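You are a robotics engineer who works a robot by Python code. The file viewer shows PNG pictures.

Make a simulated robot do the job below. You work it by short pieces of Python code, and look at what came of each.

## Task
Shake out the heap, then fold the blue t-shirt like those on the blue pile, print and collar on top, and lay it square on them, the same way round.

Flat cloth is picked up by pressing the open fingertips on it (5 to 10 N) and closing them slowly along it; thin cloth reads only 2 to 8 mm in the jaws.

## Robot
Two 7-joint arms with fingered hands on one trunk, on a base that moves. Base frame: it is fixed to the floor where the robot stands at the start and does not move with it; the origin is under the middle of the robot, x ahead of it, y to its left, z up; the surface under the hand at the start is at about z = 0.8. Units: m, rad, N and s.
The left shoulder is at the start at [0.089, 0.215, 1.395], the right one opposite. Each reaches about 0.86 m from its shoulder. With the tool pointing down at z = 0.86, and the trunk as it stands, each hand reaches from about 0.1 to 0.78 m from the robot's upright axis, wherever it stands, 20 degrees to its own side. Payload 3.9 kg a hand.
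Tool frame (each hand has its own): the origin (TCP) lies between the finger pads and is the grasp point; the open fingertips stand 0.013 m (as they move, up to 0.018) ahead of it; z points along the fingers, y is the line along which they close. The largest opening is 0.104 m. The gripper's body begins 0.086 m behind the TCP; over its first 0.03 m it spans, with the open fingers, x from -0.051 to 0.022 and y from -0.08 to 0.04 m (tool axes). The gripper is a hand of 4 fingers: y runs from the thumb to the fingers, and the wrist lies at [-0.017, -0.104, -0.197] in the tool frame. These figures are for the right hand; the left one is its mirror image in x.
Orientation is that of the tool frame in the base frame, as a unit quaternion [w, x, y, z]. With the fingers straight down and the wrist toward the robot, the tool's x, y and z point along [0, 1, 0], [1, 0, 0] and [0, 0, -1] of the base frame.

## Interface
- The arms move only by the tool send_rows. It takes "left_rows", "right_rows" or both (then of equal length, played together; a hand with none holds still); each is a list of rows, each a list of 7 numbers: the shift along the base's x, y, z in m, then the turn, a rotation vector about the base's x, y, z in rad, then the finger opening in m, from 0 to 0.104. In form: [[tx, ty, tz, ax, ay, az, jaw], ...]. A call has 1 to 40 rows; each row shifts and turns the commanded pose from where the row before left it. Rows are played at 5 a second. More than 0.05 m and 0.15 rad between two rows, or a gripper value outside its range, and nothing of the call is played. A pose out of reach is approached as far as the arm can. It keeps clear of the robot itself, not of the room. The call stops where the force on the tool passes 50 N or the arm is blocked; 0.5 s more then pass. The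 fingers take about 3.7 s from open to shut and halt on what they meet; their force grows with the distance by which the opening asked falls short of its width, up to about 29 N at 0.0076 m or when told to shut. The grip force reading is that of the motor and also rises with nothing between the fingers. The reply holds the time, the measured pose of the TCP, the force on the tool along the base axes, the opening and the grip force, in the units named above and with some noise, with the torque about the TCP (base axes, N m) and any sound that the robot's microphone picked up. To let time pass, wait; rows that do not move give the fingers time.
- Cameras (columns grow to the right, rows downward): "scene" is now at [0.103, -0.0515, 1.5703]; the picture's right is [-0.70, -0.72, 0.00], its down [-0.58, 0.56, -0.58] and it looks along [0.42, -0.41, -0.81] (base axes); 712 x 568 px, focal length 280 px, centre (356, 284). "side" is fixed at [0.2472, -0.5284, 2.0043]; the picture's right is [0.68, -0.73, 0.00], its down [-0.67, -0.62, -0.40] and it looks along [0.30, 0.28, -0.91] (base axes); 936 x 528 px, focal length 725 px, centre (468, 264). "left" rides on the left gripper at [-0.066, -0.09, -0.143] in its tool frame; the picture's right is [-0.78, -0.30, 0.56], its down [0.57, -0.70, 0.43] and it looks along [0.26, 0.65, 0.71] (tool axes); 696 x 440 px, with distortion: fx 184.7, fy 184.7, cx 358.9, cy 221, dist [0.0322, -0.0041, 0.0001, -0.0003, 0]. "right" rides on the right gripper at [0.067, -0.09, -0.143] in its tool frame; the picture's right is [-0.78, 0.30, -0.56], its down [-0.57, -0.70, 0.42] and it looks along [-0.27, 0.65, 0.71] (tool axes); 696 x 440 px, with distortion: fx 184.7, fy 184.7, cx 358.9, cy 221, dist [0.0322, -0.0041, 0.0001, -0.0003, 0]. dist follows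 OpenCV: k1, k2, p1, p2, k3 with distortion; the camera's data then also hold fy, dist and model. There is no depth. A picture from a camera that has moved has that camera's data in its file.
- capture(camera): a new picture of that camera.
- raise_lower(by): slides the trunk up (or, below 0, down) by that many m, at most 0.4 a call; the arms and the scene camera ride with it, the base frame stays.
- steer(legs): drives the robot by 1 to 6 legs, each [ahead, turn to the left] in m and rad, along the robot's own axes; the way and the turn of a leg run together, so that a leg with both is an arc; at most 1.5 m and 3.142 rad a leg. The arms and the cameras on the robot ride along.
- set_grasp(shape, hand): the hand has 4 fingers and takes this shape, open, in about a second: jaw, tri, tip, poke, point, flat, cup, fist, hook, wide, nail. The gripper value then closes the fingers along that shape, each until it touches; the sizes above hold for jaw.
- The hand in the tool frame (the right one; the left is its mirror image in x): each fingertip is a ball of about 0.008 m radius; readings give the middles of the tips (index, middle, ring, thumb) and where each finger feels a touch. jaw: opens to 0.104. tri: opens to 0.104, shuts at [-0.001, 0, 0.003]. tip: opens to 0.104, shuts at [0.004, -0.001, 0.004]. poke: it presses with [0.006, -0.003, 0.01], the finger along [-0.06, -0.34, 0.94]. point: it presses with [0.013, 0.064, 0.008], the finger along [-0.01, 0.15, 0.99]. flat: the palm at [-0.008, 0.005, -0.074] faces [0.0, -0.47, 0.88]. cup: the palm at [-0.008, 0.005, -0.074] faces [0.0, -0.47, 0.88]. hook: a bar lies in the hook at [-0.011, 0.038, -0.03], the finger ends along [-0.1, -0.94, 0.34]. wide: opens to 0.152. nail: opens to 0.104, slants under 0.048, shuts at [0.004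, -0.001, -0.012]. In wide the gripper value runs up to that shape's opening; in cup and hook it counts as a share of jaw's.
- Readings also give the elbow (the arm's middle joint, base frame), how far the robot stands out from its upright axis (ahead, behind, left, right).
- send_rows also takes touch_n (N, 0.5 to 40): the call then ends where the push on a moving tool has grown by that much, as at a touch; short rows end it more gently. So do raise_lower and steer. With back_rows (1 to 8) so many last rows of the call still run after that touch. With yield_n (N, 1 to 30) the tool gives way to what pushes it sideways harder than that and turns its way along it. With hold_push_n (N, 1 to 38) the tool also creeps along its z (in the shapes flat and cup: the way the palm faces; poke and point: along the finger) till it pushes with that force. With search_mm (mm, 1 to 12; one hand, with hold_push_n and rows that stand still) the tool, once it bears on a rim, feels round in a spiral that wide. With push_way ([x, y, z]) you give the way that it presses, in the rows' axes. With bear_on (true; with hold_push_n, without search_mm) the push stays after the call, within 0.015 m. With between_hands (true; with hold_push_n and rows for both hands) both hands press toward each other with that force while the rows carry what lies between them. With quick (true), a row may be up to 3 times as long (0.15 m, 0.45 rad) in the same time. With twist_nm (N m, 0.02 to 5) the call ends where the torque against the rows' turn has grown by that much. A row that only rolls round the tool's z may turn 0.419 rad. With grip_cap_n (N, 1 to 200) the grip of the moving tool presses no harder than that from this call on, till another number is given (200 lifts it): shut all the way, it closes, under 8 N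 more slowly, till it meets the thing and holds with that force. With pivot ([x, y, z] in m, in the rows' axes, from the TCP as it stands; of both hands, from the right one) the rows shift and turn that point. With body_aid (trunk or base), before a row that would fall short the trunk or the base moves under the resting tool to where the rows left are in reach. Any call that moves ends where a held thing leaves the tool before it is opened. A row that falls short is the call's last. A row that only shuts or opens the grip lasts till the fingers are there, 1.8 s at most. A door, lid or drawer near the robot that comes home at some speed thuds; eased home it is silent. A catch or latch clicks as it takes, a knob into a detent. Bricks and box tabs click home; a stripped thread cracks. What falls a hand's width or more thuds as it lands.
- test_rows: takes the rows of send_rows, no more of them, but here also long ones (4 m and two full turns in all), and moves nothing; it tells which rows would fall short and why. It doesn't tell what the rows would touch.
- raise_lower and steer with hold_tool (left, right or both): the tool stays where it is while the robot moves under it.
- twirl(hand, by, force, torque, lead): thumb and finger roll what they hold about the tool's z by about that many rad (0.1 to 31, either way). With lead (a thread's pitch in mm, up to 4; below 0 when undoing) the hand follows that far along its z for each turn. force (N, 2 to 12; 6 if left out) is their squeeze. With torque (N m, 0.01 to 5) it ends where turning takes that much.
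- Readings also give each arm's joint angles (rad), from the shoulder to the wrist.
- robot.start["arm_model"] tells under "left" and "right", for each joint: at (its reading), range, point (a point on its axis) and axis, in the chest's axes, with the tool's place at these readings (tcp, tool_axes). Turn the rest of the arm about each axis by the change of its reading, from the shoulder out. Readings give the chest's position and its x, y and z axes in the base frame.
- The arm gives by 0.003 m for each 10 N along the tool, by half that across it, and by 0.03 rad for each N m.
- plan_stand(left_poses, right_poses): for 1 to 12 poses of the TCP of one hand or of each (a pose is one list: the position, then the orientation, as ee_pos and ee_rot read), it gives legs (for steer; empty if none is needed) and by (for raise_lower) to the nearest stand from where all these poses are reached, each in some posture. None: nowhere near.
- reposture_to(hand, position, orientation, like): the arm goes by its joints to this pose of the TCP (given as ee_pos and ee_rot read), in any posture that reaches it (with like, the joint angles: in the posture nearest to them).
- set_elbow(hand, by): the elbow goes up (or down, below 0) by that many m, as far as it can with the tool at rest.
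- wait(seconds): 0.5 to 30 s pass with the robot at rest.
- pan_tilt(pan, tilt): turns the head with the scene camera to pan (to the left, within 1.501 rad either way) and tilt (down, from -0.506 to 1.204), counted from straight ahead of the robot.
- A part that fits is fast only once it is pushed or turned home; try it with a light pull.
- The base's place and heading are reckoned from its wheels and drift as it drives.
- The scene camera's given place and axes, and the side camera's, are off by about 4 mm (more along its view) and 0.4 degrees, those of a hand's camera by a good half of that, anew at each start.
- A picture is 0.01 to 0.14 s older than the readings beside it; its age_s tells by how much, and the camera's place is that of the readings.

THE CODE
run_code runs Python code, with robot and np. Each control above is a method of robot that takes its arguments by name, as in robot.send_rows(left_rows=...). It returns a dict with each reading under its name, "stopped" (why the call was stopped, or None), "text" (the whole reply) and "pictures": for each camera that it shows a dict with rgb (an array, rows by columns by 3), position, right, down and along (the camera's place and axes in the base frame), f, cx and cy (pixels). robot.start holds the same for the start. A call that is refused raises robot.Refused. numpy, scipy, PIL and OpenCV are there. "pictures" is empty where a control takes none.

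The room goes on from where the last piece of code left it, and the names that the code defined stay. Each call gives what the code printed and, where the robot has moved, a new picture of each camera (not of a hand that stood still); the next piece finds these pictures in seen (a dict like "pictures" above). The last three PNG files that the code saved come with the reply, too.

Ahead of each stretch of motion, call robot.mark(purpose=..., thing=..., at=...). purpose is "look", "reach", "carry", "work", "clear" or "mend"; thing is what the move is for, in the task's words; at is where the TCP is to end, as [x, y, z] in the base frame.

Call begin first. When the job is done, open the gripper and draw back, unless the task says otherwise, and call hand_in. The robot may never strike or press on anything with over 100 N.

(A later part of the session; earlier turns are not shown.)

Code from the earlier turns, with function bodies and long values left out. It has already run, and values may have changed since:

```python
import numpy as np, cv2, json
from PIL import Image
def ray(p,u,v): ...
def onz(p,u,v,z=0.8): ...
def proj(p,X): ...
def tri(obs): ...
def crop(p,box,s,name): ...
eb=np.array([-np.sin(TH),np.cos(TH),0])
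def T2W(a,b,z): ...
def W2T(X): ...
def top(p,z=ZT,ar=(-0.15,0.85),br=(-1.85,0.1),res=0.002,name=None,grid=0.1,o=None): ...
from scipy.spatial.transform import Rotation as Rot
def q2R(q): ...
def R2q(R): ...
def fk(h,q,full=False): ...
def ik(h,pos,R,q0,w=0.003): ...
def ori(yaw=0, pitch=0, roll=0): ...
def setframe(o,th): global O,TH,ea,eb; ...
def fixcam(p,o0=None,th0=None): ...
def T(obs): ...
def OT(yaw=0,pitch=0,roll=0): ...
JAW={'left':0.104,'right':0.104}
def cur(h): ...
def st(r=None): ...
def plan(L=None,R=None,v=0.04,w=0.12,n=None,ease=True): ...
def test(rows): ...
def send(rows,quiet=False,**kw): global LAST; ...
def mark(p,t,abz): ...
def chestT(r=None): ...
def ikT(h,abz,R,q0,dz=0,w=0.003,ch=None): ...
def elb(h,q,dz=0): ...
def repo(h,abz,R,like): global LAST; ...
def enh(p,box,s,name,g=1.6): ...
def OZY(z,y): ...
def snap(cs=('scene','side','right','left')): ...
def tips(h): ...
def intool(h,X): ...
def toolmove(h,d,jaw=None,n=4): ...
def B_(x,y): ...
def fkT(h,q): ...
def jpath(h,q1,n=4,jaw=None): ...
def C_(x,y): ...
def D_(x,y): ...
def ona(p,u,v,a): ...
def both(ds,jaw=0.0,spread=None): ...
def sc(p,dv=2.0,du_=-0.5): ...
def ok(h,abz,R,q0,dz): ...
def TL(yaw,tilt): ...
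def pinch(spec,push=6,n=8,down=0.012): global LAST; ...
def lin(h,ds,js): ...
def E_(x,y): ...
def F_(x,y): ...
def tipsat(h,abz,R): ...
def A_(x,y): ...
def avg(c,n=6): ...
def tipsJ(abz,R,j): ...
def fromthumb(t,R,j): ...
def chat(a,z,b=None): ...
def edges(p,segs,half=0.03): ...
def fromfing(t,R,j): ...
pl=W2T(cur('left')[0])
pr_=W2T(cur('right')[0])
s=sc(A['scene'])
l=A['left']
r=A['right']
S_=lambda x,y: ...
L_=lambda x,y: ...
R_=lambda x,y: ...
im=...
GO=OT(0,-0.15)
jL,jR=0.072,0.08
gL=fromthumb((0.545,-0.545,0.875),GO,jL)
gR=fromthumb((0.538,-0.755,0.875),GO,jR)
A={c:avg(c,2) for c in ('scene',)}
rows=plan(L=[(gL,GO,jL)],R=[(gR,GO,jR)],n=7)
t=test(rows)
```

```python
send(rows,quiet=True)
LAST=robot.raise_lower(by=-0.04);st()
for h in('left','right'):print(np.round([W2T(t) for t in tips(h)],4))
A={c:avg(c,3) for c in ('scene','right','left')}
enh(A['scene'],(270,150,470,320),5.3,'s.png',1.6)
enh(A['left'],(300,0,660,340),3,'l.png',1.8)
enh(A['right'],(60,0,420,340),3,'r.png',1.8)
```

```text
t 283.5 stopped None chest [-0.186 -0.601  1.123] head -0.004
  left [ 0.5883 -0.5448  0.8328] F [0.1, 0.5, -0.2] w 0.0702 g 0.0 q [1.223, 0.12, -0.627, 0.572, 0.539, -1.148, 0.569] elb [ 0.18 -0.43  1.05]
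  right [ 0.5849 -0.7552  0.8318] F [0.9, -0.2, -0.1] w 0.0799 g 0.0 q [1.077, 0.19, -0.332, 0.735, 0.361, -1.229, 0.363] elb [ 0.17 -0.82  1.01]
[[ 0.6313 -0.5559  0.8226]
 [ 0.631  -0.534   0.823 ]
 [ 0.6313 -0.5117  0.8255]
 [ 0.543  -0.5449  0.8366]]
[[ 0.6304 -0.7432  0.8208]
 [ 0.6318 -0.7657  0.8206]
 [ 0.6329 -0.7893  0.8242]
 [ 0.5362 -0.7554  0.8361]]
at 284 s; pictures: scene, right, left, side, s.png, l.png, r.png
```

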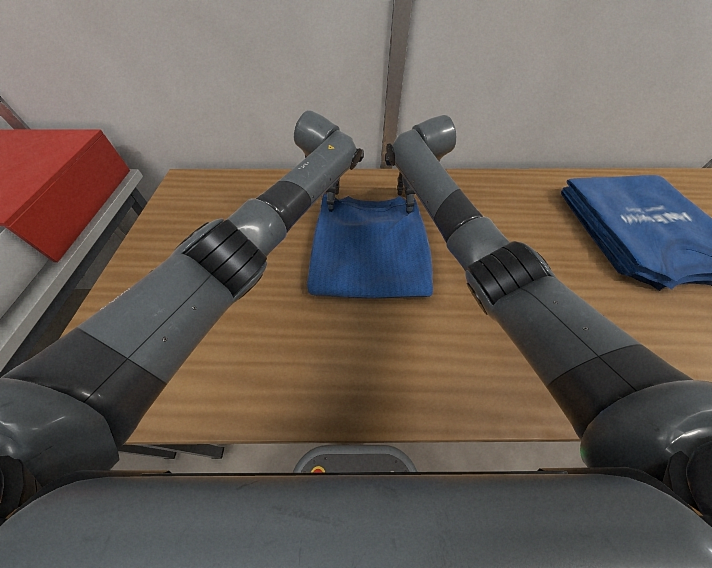

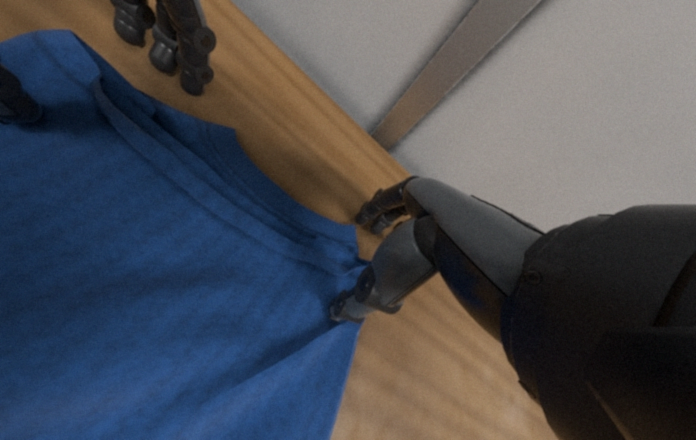

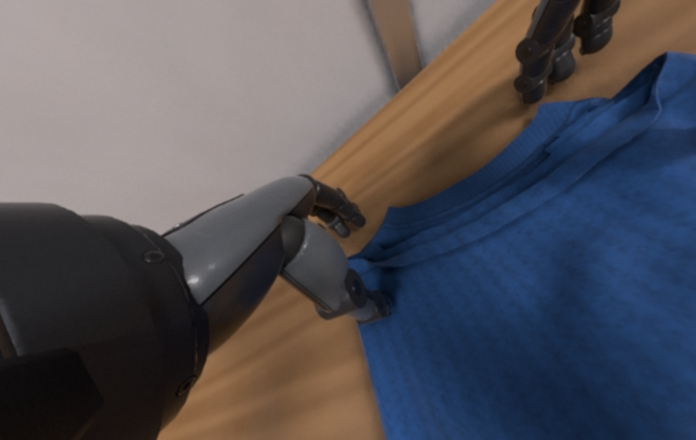

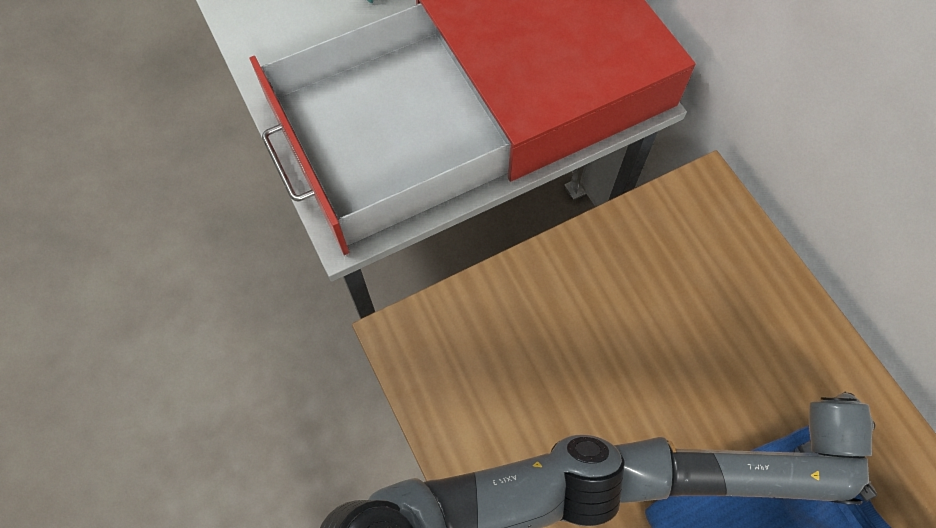

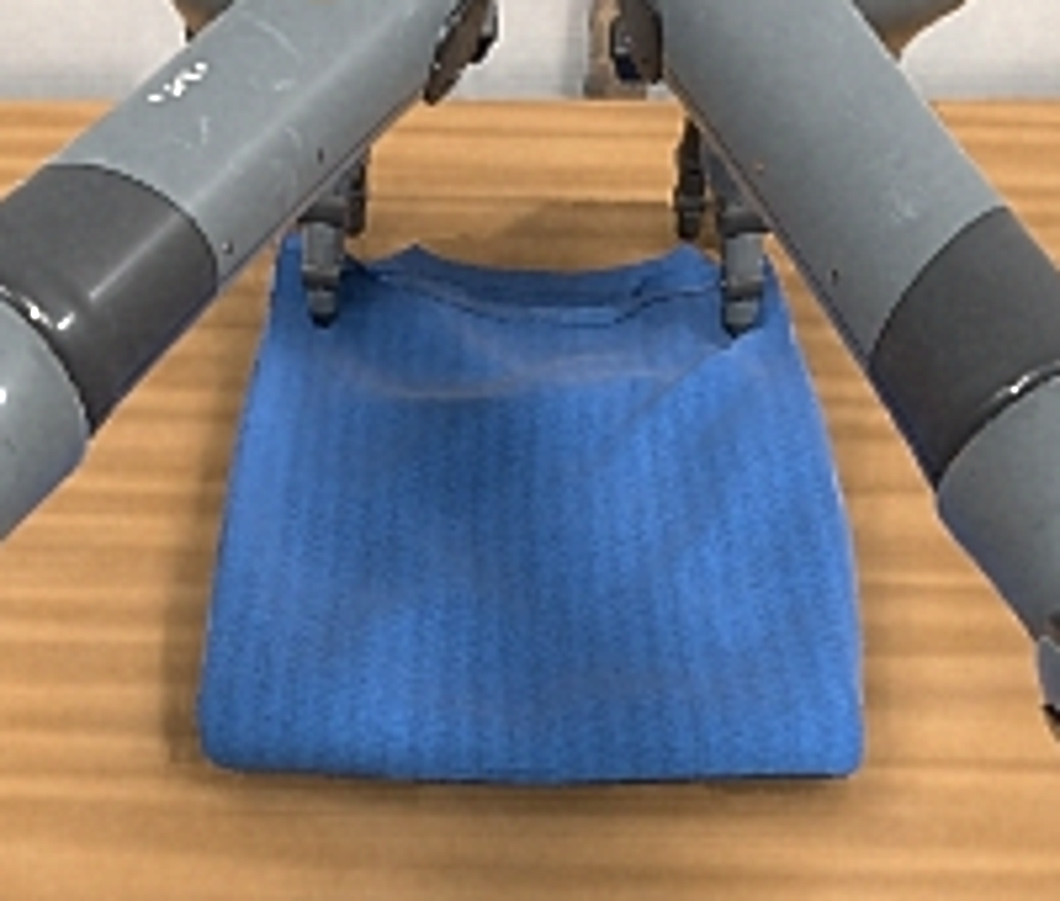

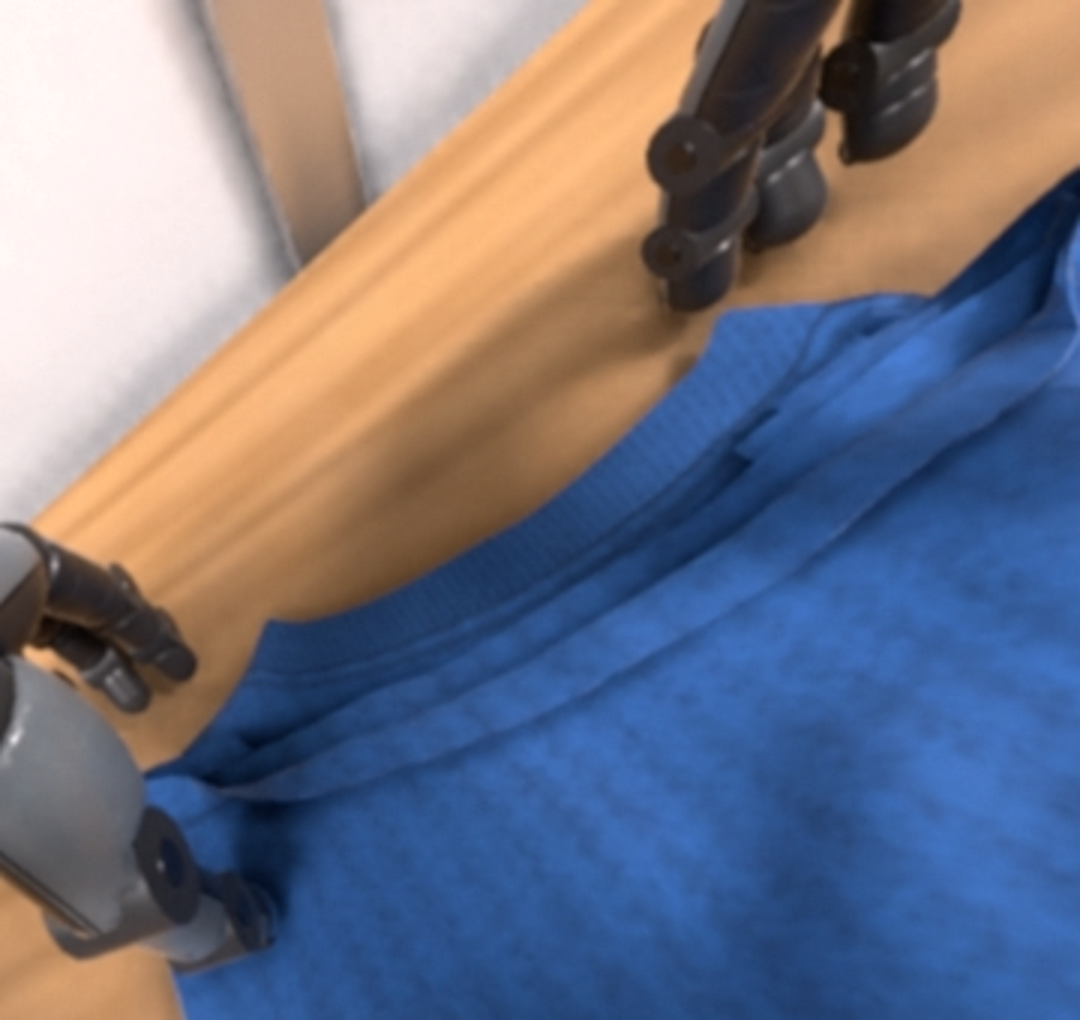

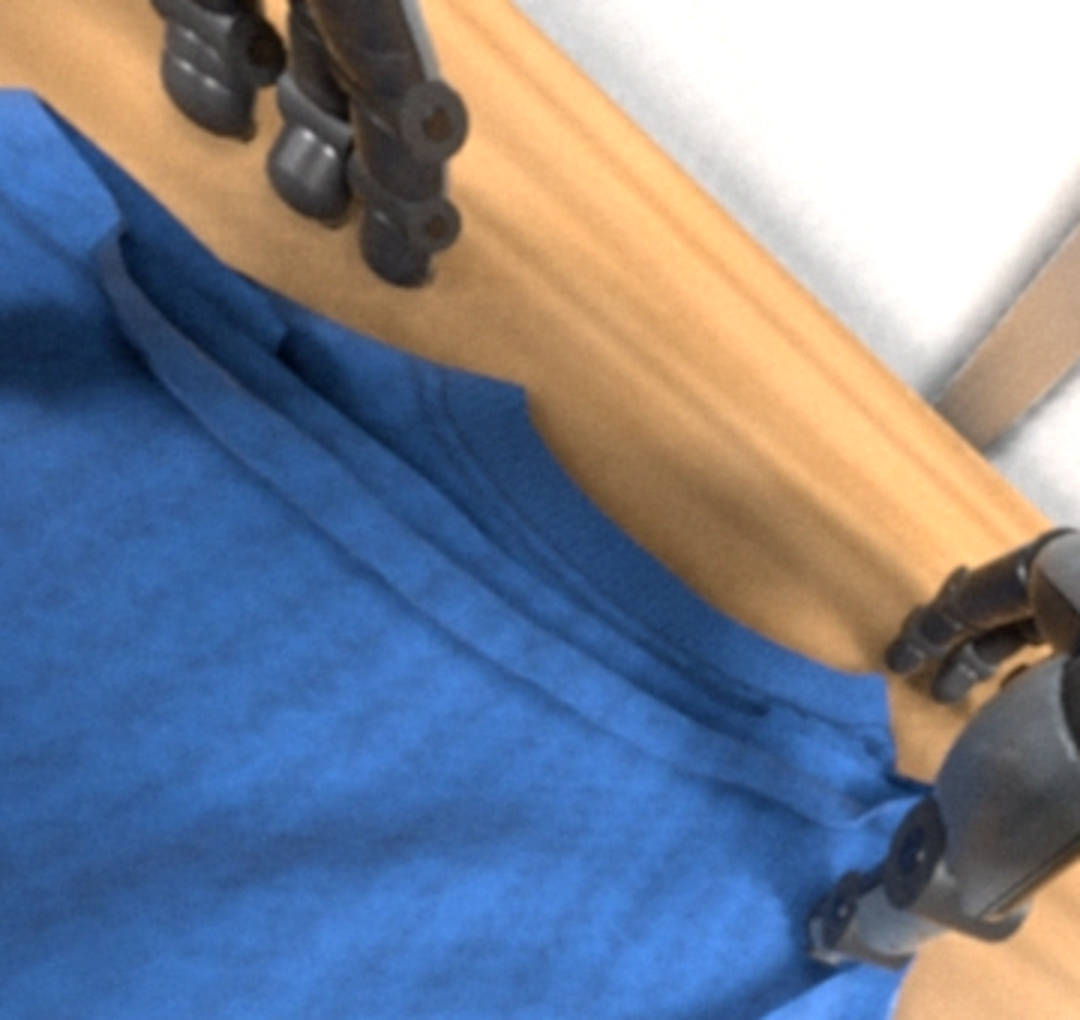

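```python
rows={'left_rows':[[0,0,-0.003,0,0,0,jL]]*2+[[0,0,0,0,0,0,jL]]*4,'right_rows':[[0,0,-0.002,0,0,0,jR]]*2+[[0,0,0,0,0,0,jR]]*4}
send(rows,hold_push_n=5,push_way=[0,0,-1])
for h in('left','right'):print(np.round([W2T(t) for t in tips(h)],4))
print([x for x in LAST['text'].split('\n') if 'fingertips' in x or 'ft' in x[:9]])
A={c:avg(c,3) for c in ('scene','right','left')}
enh(A['scene'],(270,150,470,320),5.3,'s.png',1.6)
enh(A['left'],(300,0,696,340),2.8,'l.png',1.8)
enh(A['right'],(0,0,420,340),2.7,'r.png',1.8)
```

```text
t 285.3 stopped None chest [-0.187 -0.601  1.123] head -0.004
  left [ 0.5888 -0.5448  0.8222] F [0.2, 1.2, 4.7] w 0.0705 g 0.0 q [1.222, 0.106, -0.639, 0.534, 0.538, -1.107, 0.569] elb [ 0.18 -0.43  1.04]
  right [ 0.5853 -0.755   0.8271] F [0.6, -1.2, 5.4] w 0.0791 g 0.1 q [1.07, 0.187, -0.335, 0.728, 0.353, -1.206, 0.367] elb [ 0.17 -0.82  1.01]
  > left_mean force: [0.07, 1.3, 3.9]
  > left_touch: [[-0.016, 0.0479, 0.0118], [0.008, 0.0433, 0.0128], -, -]
  > right_mean force: [0.73, -1.11, 4.79]
  > right_touch: [-, [-0.009, 0.0484, 0.0133], -, -]
  > left joints allow a turn about the tool's z of: [0.349, -0.175]
  > right joints allow a turn about the tool's z of: [0.524, -0.524]
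[[ 0.6319 -0.5558  0.8124]
 [ 0.6305 -0.5336  0.8124]
 [ 0.6319 -0.5117  0.8154]
 [ 0.5435 -0.5448  0.8255]]
[[ 0.6309 -0.7431  0.8166]
 [ 0.6323 -0.7656  0.8164]
 [ 0.6333 -0.7892  0.8201]
 [ 0.5366 -0.755   0.8309]]
['left_ee_pos: [0.8108, -0.79, 0.8222]', 'left_ee_rot: [-0.057, 0.813, 0.579, -0.04]', 'left_force: [0.2, 1.2, 4.7]', 'left_mean force: [0.07, 1.3, 3.9]', 'left_ft_torque: [-0.16, -0.14, -0.04]', 'left_gripper_width: 0.0705', 'left_gripper_force: 0.0', 'left_shape: jaw', 'left_fingertips: [[-0.0109, 0.0441, 0.0037], [0.0113, 0.0426, 0.0039], [0.0333, 0.0435, 0.0008], [-0.0002, -0.0453, 0.003]]', 'left_touch: [[-0.016, 0.0479, 0.0118], [0.008, 0.0433, 0.0128], -, -]', 'left_joint angles: [1.222, 0.106, -0.639, 0.534, 0.538, -1.107, 0.569]', 'left_elbow: [0.4572, -0.551, 1.044]', 'right_ft_torque: [-0.11, -0.05, -0.01]', 'right_fingertips: [[0.0117, 0.0467, 0.004], [-0.0108, 0.048, 0.0041], [-0.0344, 0.0484, 0.0005], [0.0002, -0.0488, 0.003]]', "left joints allow a turn about the tool's z of: [0.349, -0.175]"]
at 285 s; pictures: scene, right, left, side, s.png, l.png, r.png
```

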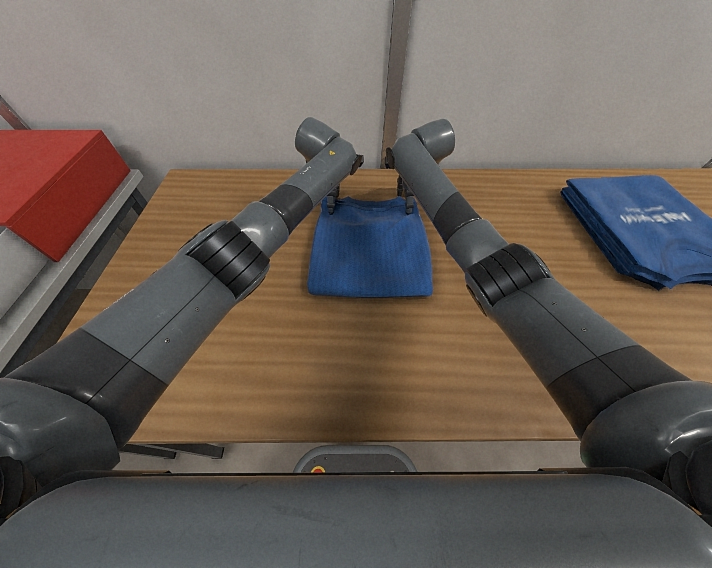

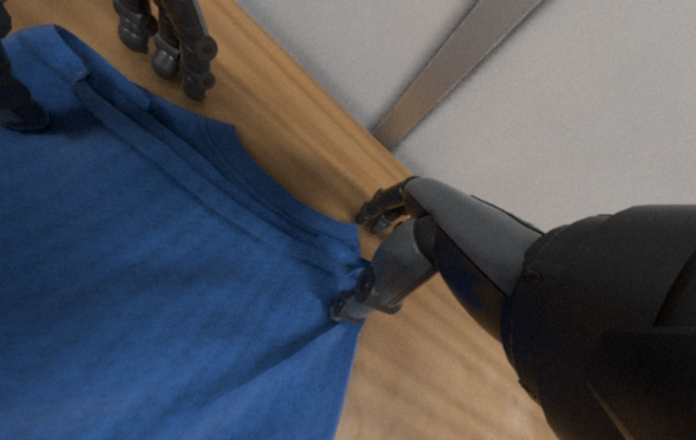

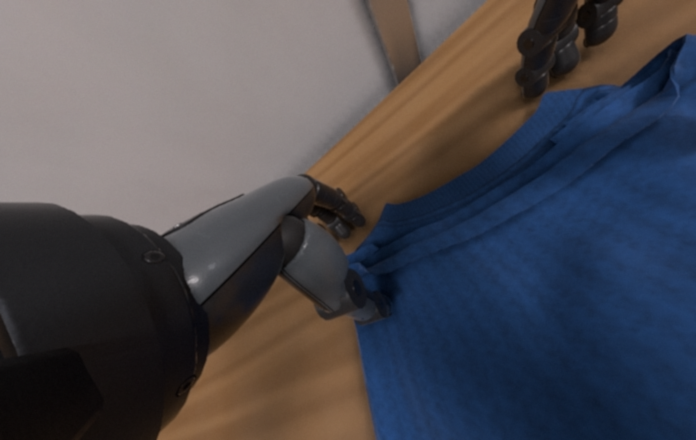

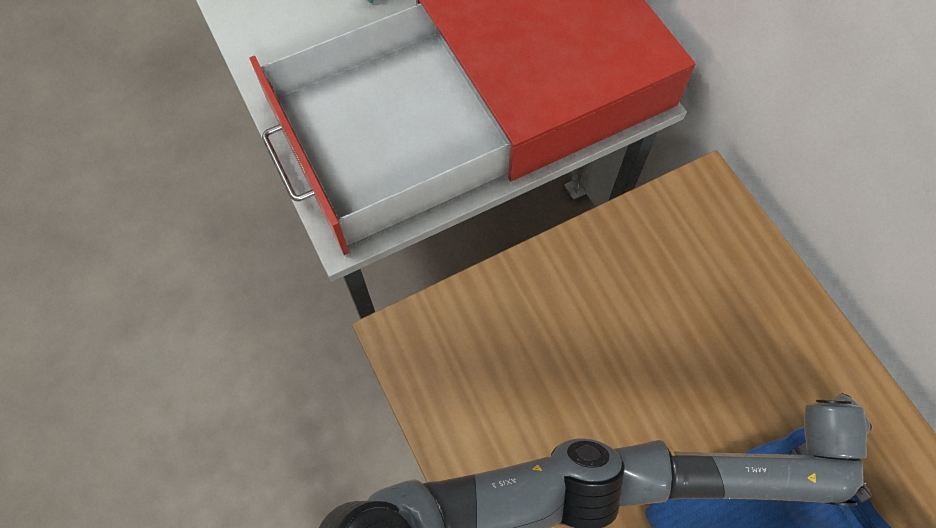

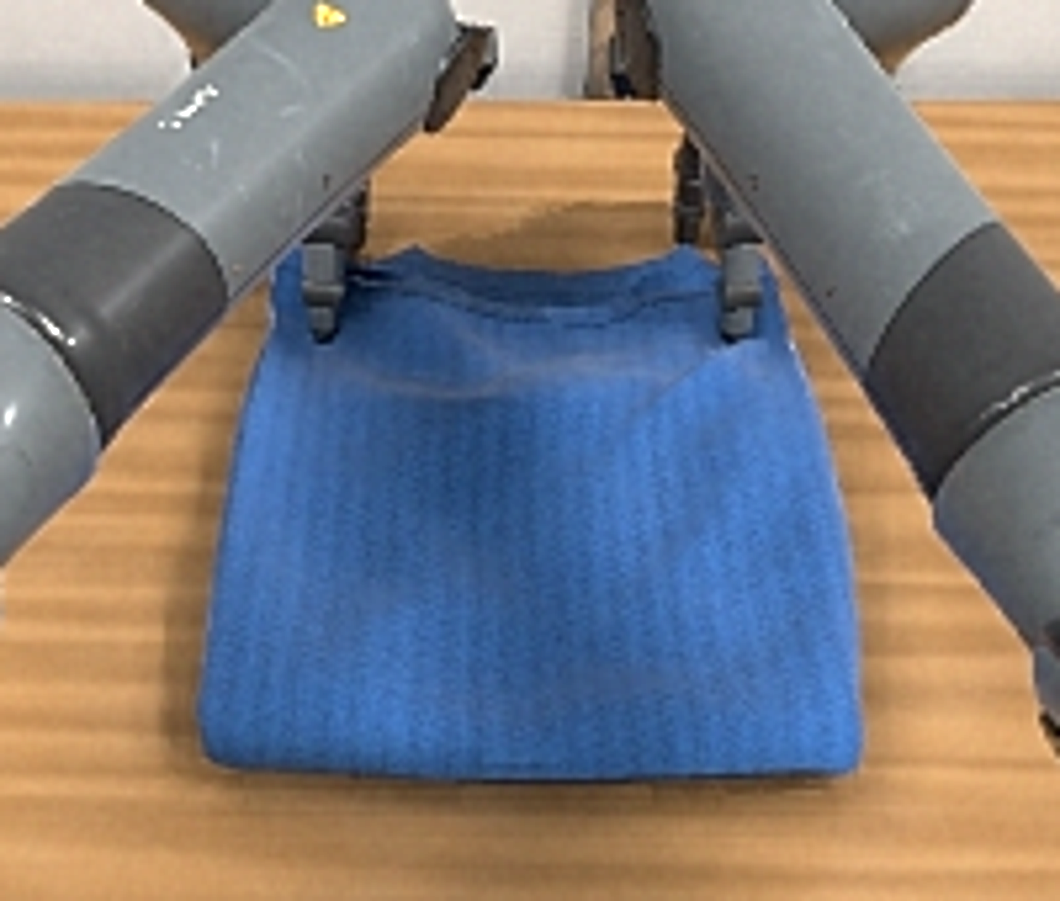

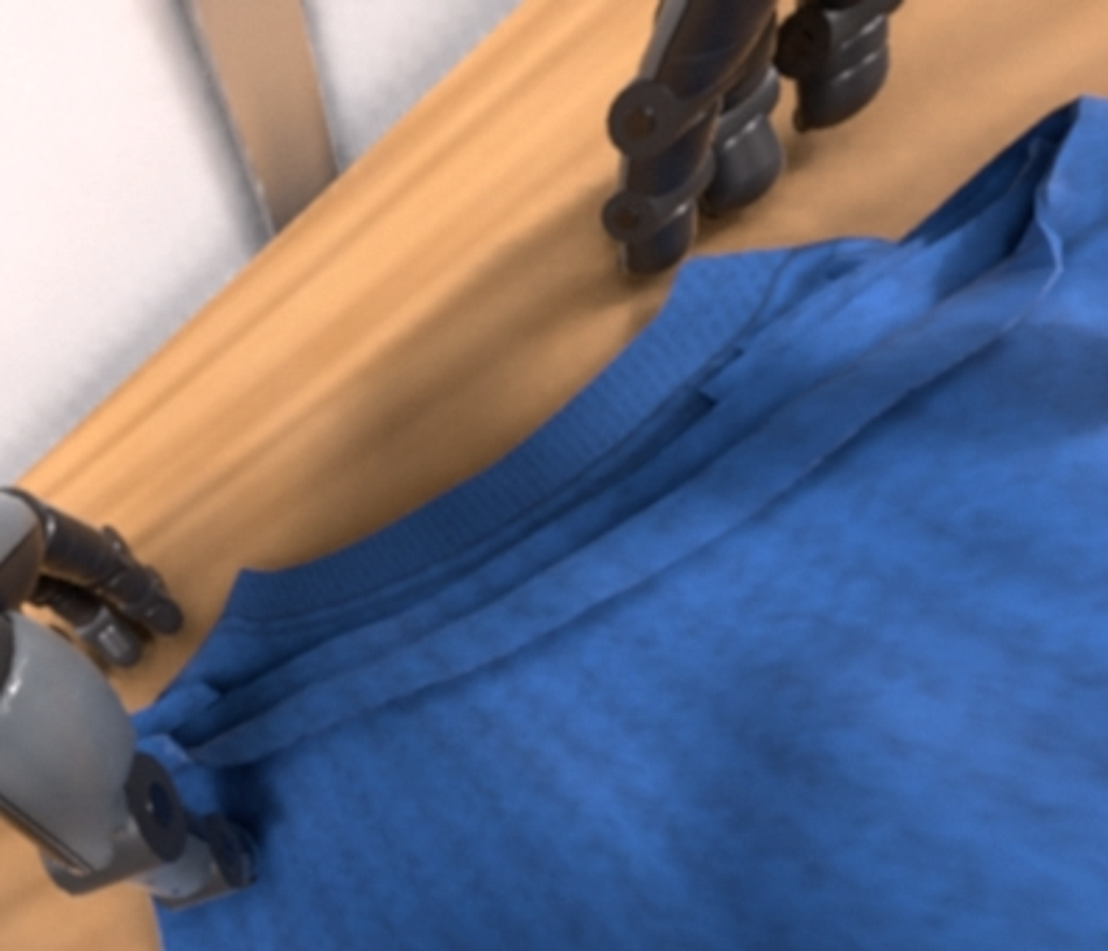

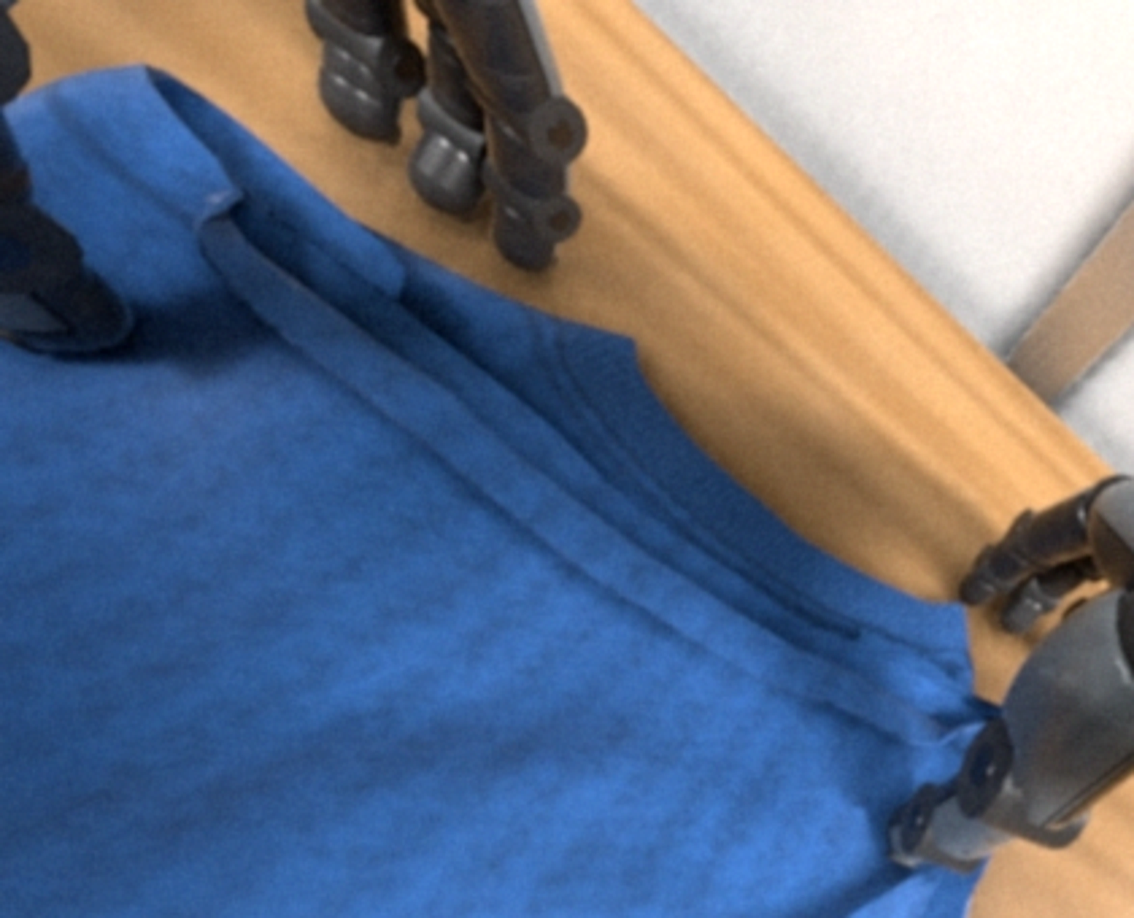

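```python
def closerows(h,j1,p1,n):
    p,R=cur(h);j0=JAW[h]
    y=R.apply([0,1,0]);p0=np.arcsin(y[2])
    th=W2T(p+R.apply([0,-(j0/2+0.008),0.003]));fz=(p+R.apply([0,(j0/2+0.008),0.004]))[2]
    rows=[];X0=p;R0_=R
    for k in range(1,n+1):
        jk=j0+(j1-j0)*k/n;Rk=Rot.from_rotvec(-(p1-p0)*k/n*eb)*R
        X=T2W(*th)-Rk.apply([0,-(jk/2+0.008),0.003]);X[2]=fz-Rk.apply([0,(jk/2+0.008),0.004])[2]
        rows.append([*(X-X0),*(Rk*R0_.inv()).as_rotvec(),float(jk)]);X0,R0_=X,Rk
    return rows
rows={'left_rows':closerows('left',0.036,-0.24,9),'right_rows':closerows('right',0.042,-0.24,9)}
t=test(rows)
if 'every row' in t:
    send(rows,hold_push_n=5,push_way=[0,0,-1])
    for h in('left','right'):print(np.round([W2T(t) for t in tips(h)],4))
    A={c:avg(c,3) for c in ('scene','right','left')}
    enh(A['scene'],(290,160,450,260),6.6,'s.png',1.7)
    enh(A['left'],(300,0,696,340),2.8,'l.png',1.9)
    enh(A['right'],(0,0,420,340),2.7,'r.png',1.9)
```

```text
test 9 every row is in reach
left fingertips at the last pose, as now bent (base frame): [[0.829, -0.807, 0.803], [0.835, -0.786, 0.803], [0.844, -0.766, 0.806], [0.751, -0.769, 0.826]]
right fingertips at the last pose, as now bent (base frame): [[0.767, -0.986, 0.807], [0.761, -1.007, 0.807], [0.755, -1.029, 0.811], [0.676, -0.966, 0.832]]
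t 287.7 stopped None chest [-0.188 -0.601  1.123] head -0.004
  left [ 0.569  -0.5451  0.8204] F [-2.0, 1.7, 7.1] w 0.0321 g 0.1 q [1.248, 0.093, -0.614, 0.501, 0.586, -1.199, 0.532] elb [ 0.18 -0.44  1.05]
  right [ 0.5657 -0.7544  0.8264] F [1.5, -0.4, 1.6] w 0.0402 g 15.1 q [1.084, 0.185, -0.316, 0.723, 0.386, -1.312, 0.353] elb [ 0.17 -0.82  1.02]
  > left_touch: [[-0.0109, 0.022, 0.0112], [0.0095, 0.0224, 0.0122], -, -]
  > right_touch: [[0.0118, 0.0274, 0.0122], -, -, -]
  > left joints allow a turn about the tool's z of: [0.349, -0.175]
  > right joints allow a turn about the tool's z of: [0.524, -0.524]
[[ 0.5892 -0.5536  0.8129]
 [ 0.5917 -0.5332  0.8105]
 [ 0.5937 -0.5136  0.8148]
 [ 0.5413 -0.5455  0.8242]]
[[ 0.5905 -0.7445  0.8166]
 [ 0.5899 -0.7652  0.8169]
 [ 0.5913 -0.7867  0.8205]
 [ 0.5401 -0.754   0.8305]]
at 289 s; pictures: scene, right, left, side, s.png, l.png, r.png
```

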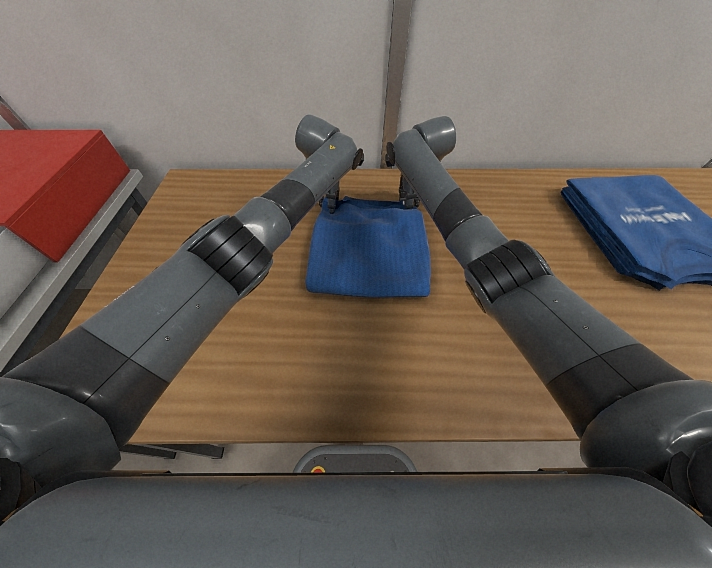

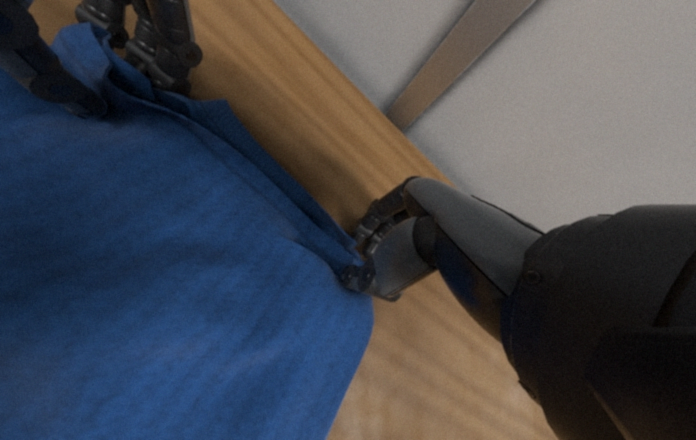

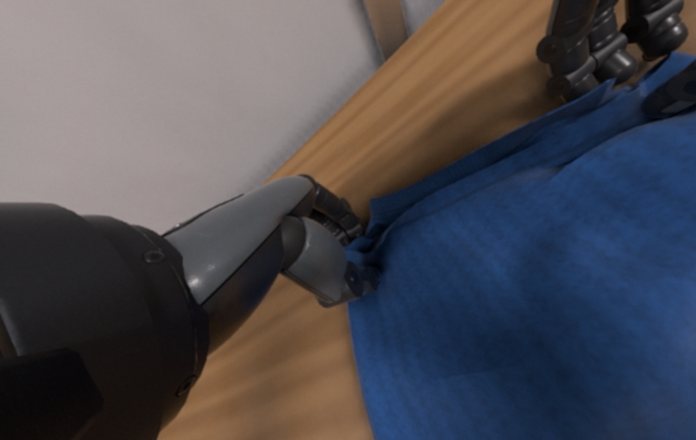

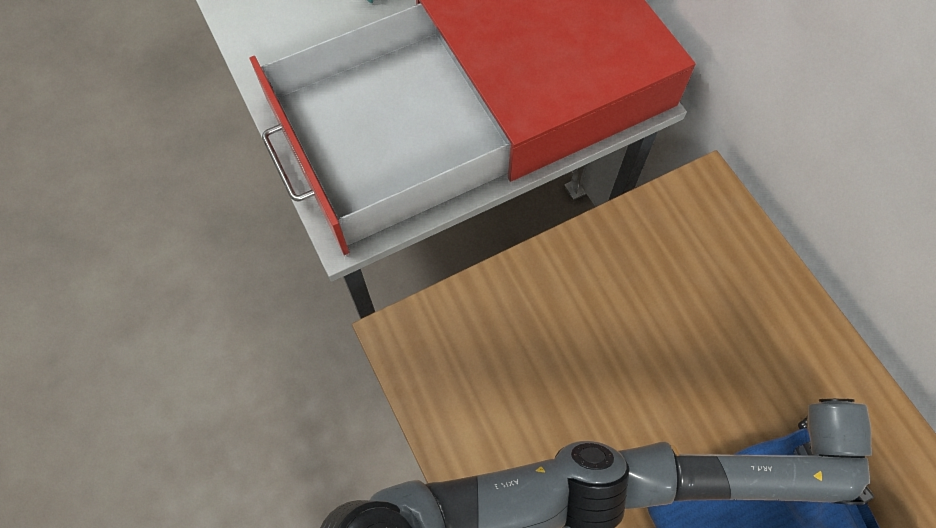

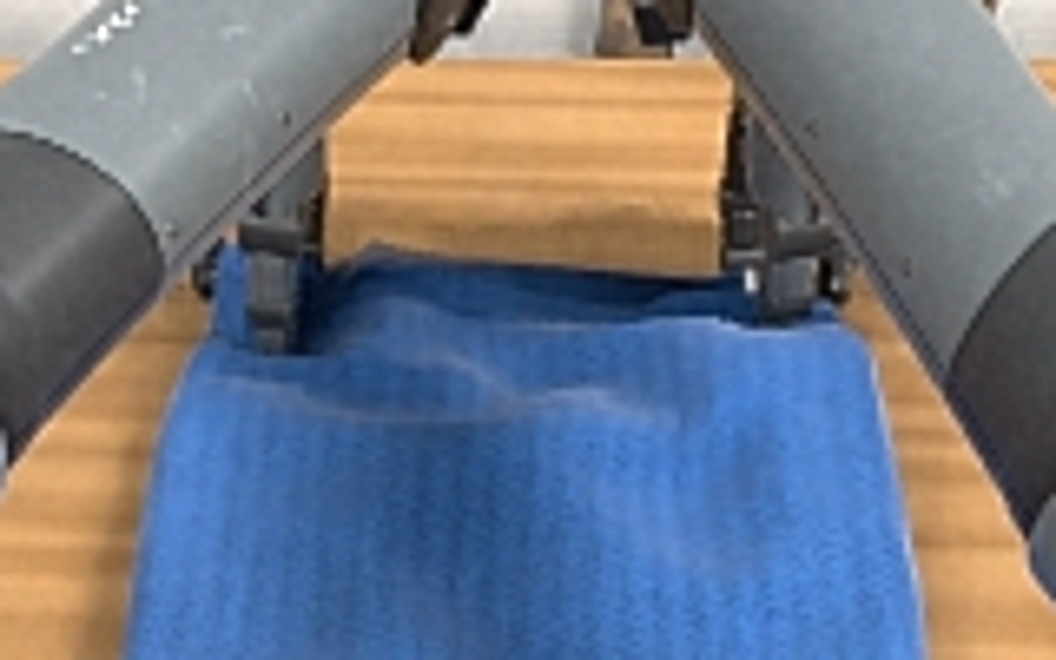

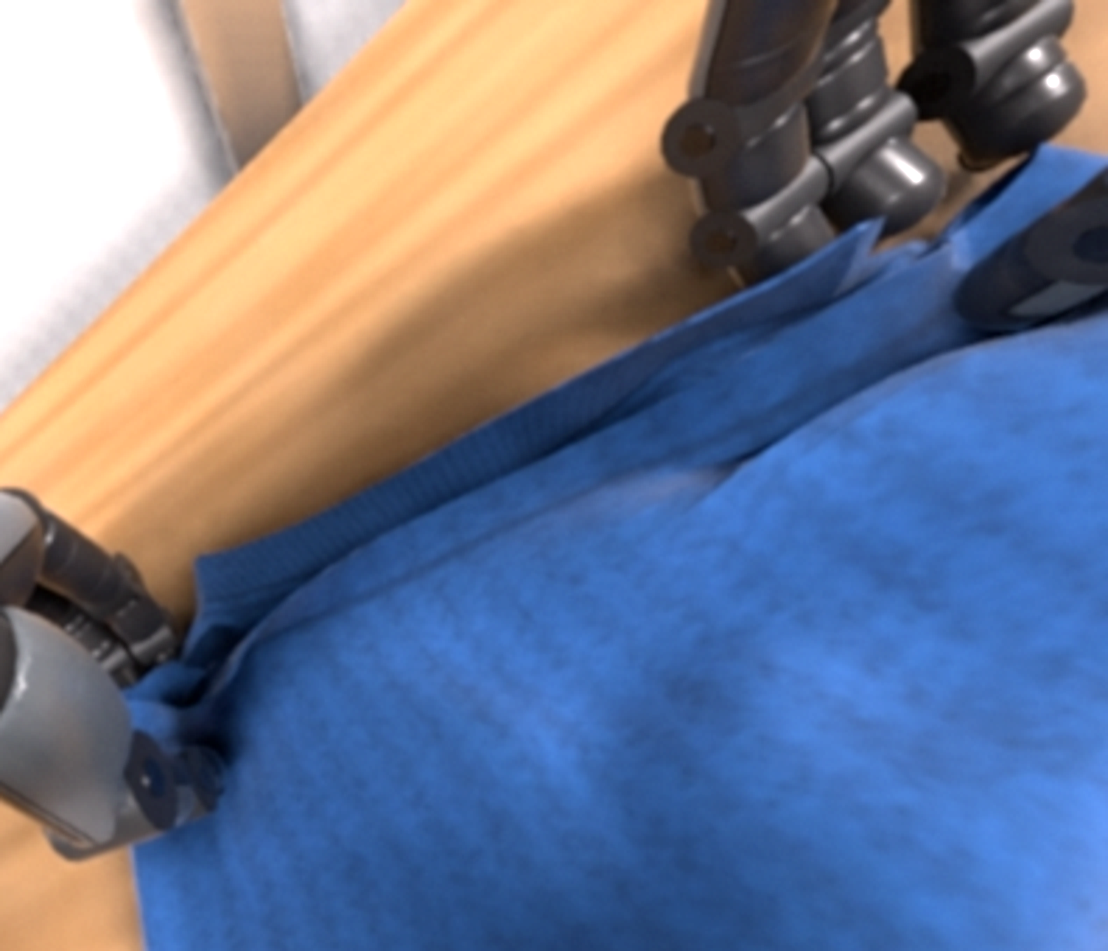

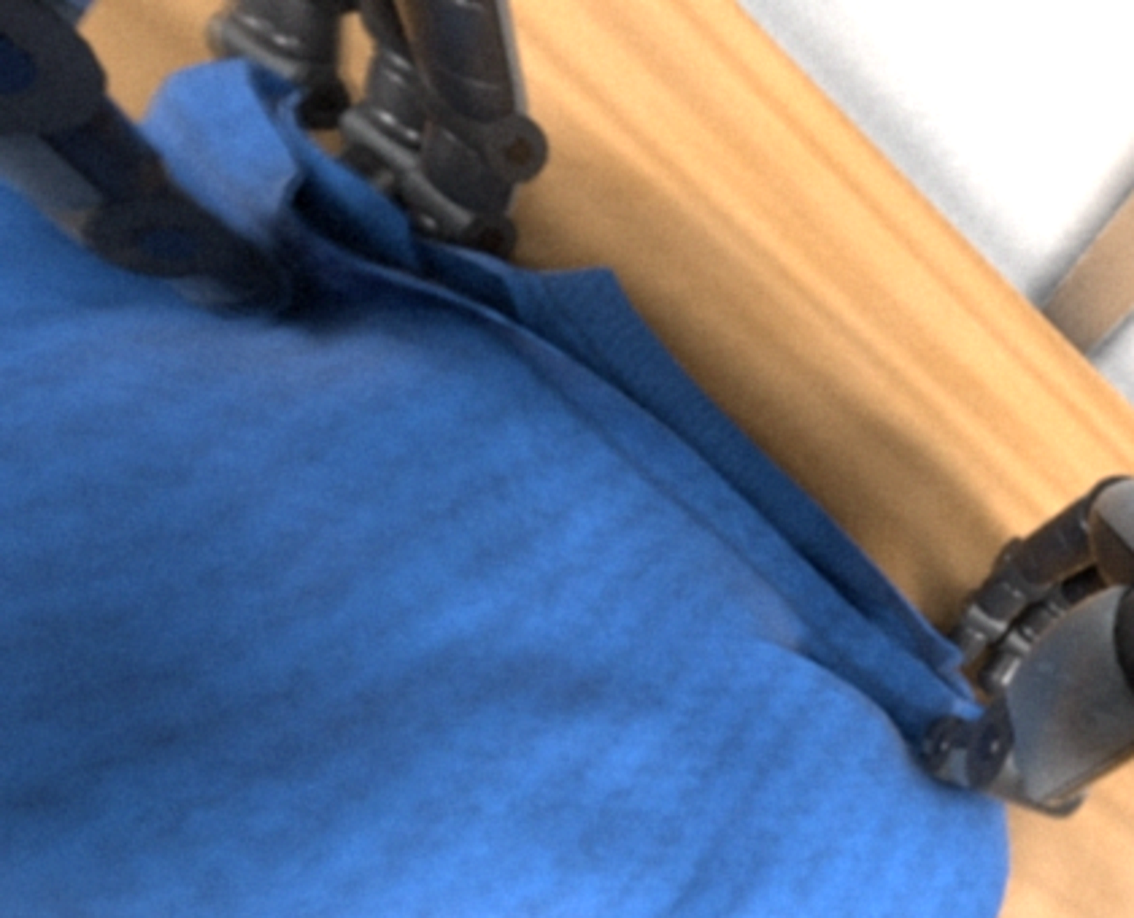

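```python
s=sc(A['scene']);l=A['left'];r=A['right']
S_=lambda x,y:(s,290+x/6.6,160+y/6.6);L_=lambda x,y:(l,300+x/2.8,y/2.8);R_=lambda x,y:(r,x/2.7,y/2.7)
print('Rneck',T([L_(880,220),R_(962,665)]),'Lneck',T([L_(200,556),R_(610,268)]))
print('Rhem corner',T([L_(1045,147),S_(838,305)]),'Rcurl',T([L_(945,238),R_(975,712)]))
print('Lhem',T([R_(245,60),S_(222,245)]),'Lcurl',T([R_(300,178),L_(200,705)]))
enh(A['left'],(540,0,696,140),7,'l.png',2.2)
enh(A['right'],(20,0,240,140),5,'r.png',2.2)
enh(A['right'],(310,200,430,330),8,'r2.png',2.4)
```

```text
Rneck (array([ 0.57 , -0.744,  0.838]), [array([0.1, 0.1]), array([ 0.1, -0.1])]) Lneck (array([ 0.615, -0.587,  0.826]), [array([-1.1, -1.6]), array([-1.4,  1.8])])
Rhem corner (array([ 0.568, -0.78 ,  0.822]), [array([-2.1,  3.4]), array([ 0.3, -0.5])]) Rcurl (array([ 0.566, -0.765,  0.816]), [array([0.3, 0.2]), array([ 0.1, -0.2])])
Lhem (array([ 0.595, -0.519,  0.833]), [array([1. , 2.6]), array([-0.2, -0.4])]) Lcurl (array([ 0.56 , -0.575,  0.866]), [array([-10.9,   5.3]), array([-3.1, -7.1])])
at 289 s; pictures: l.png, r.png, r2.png
```

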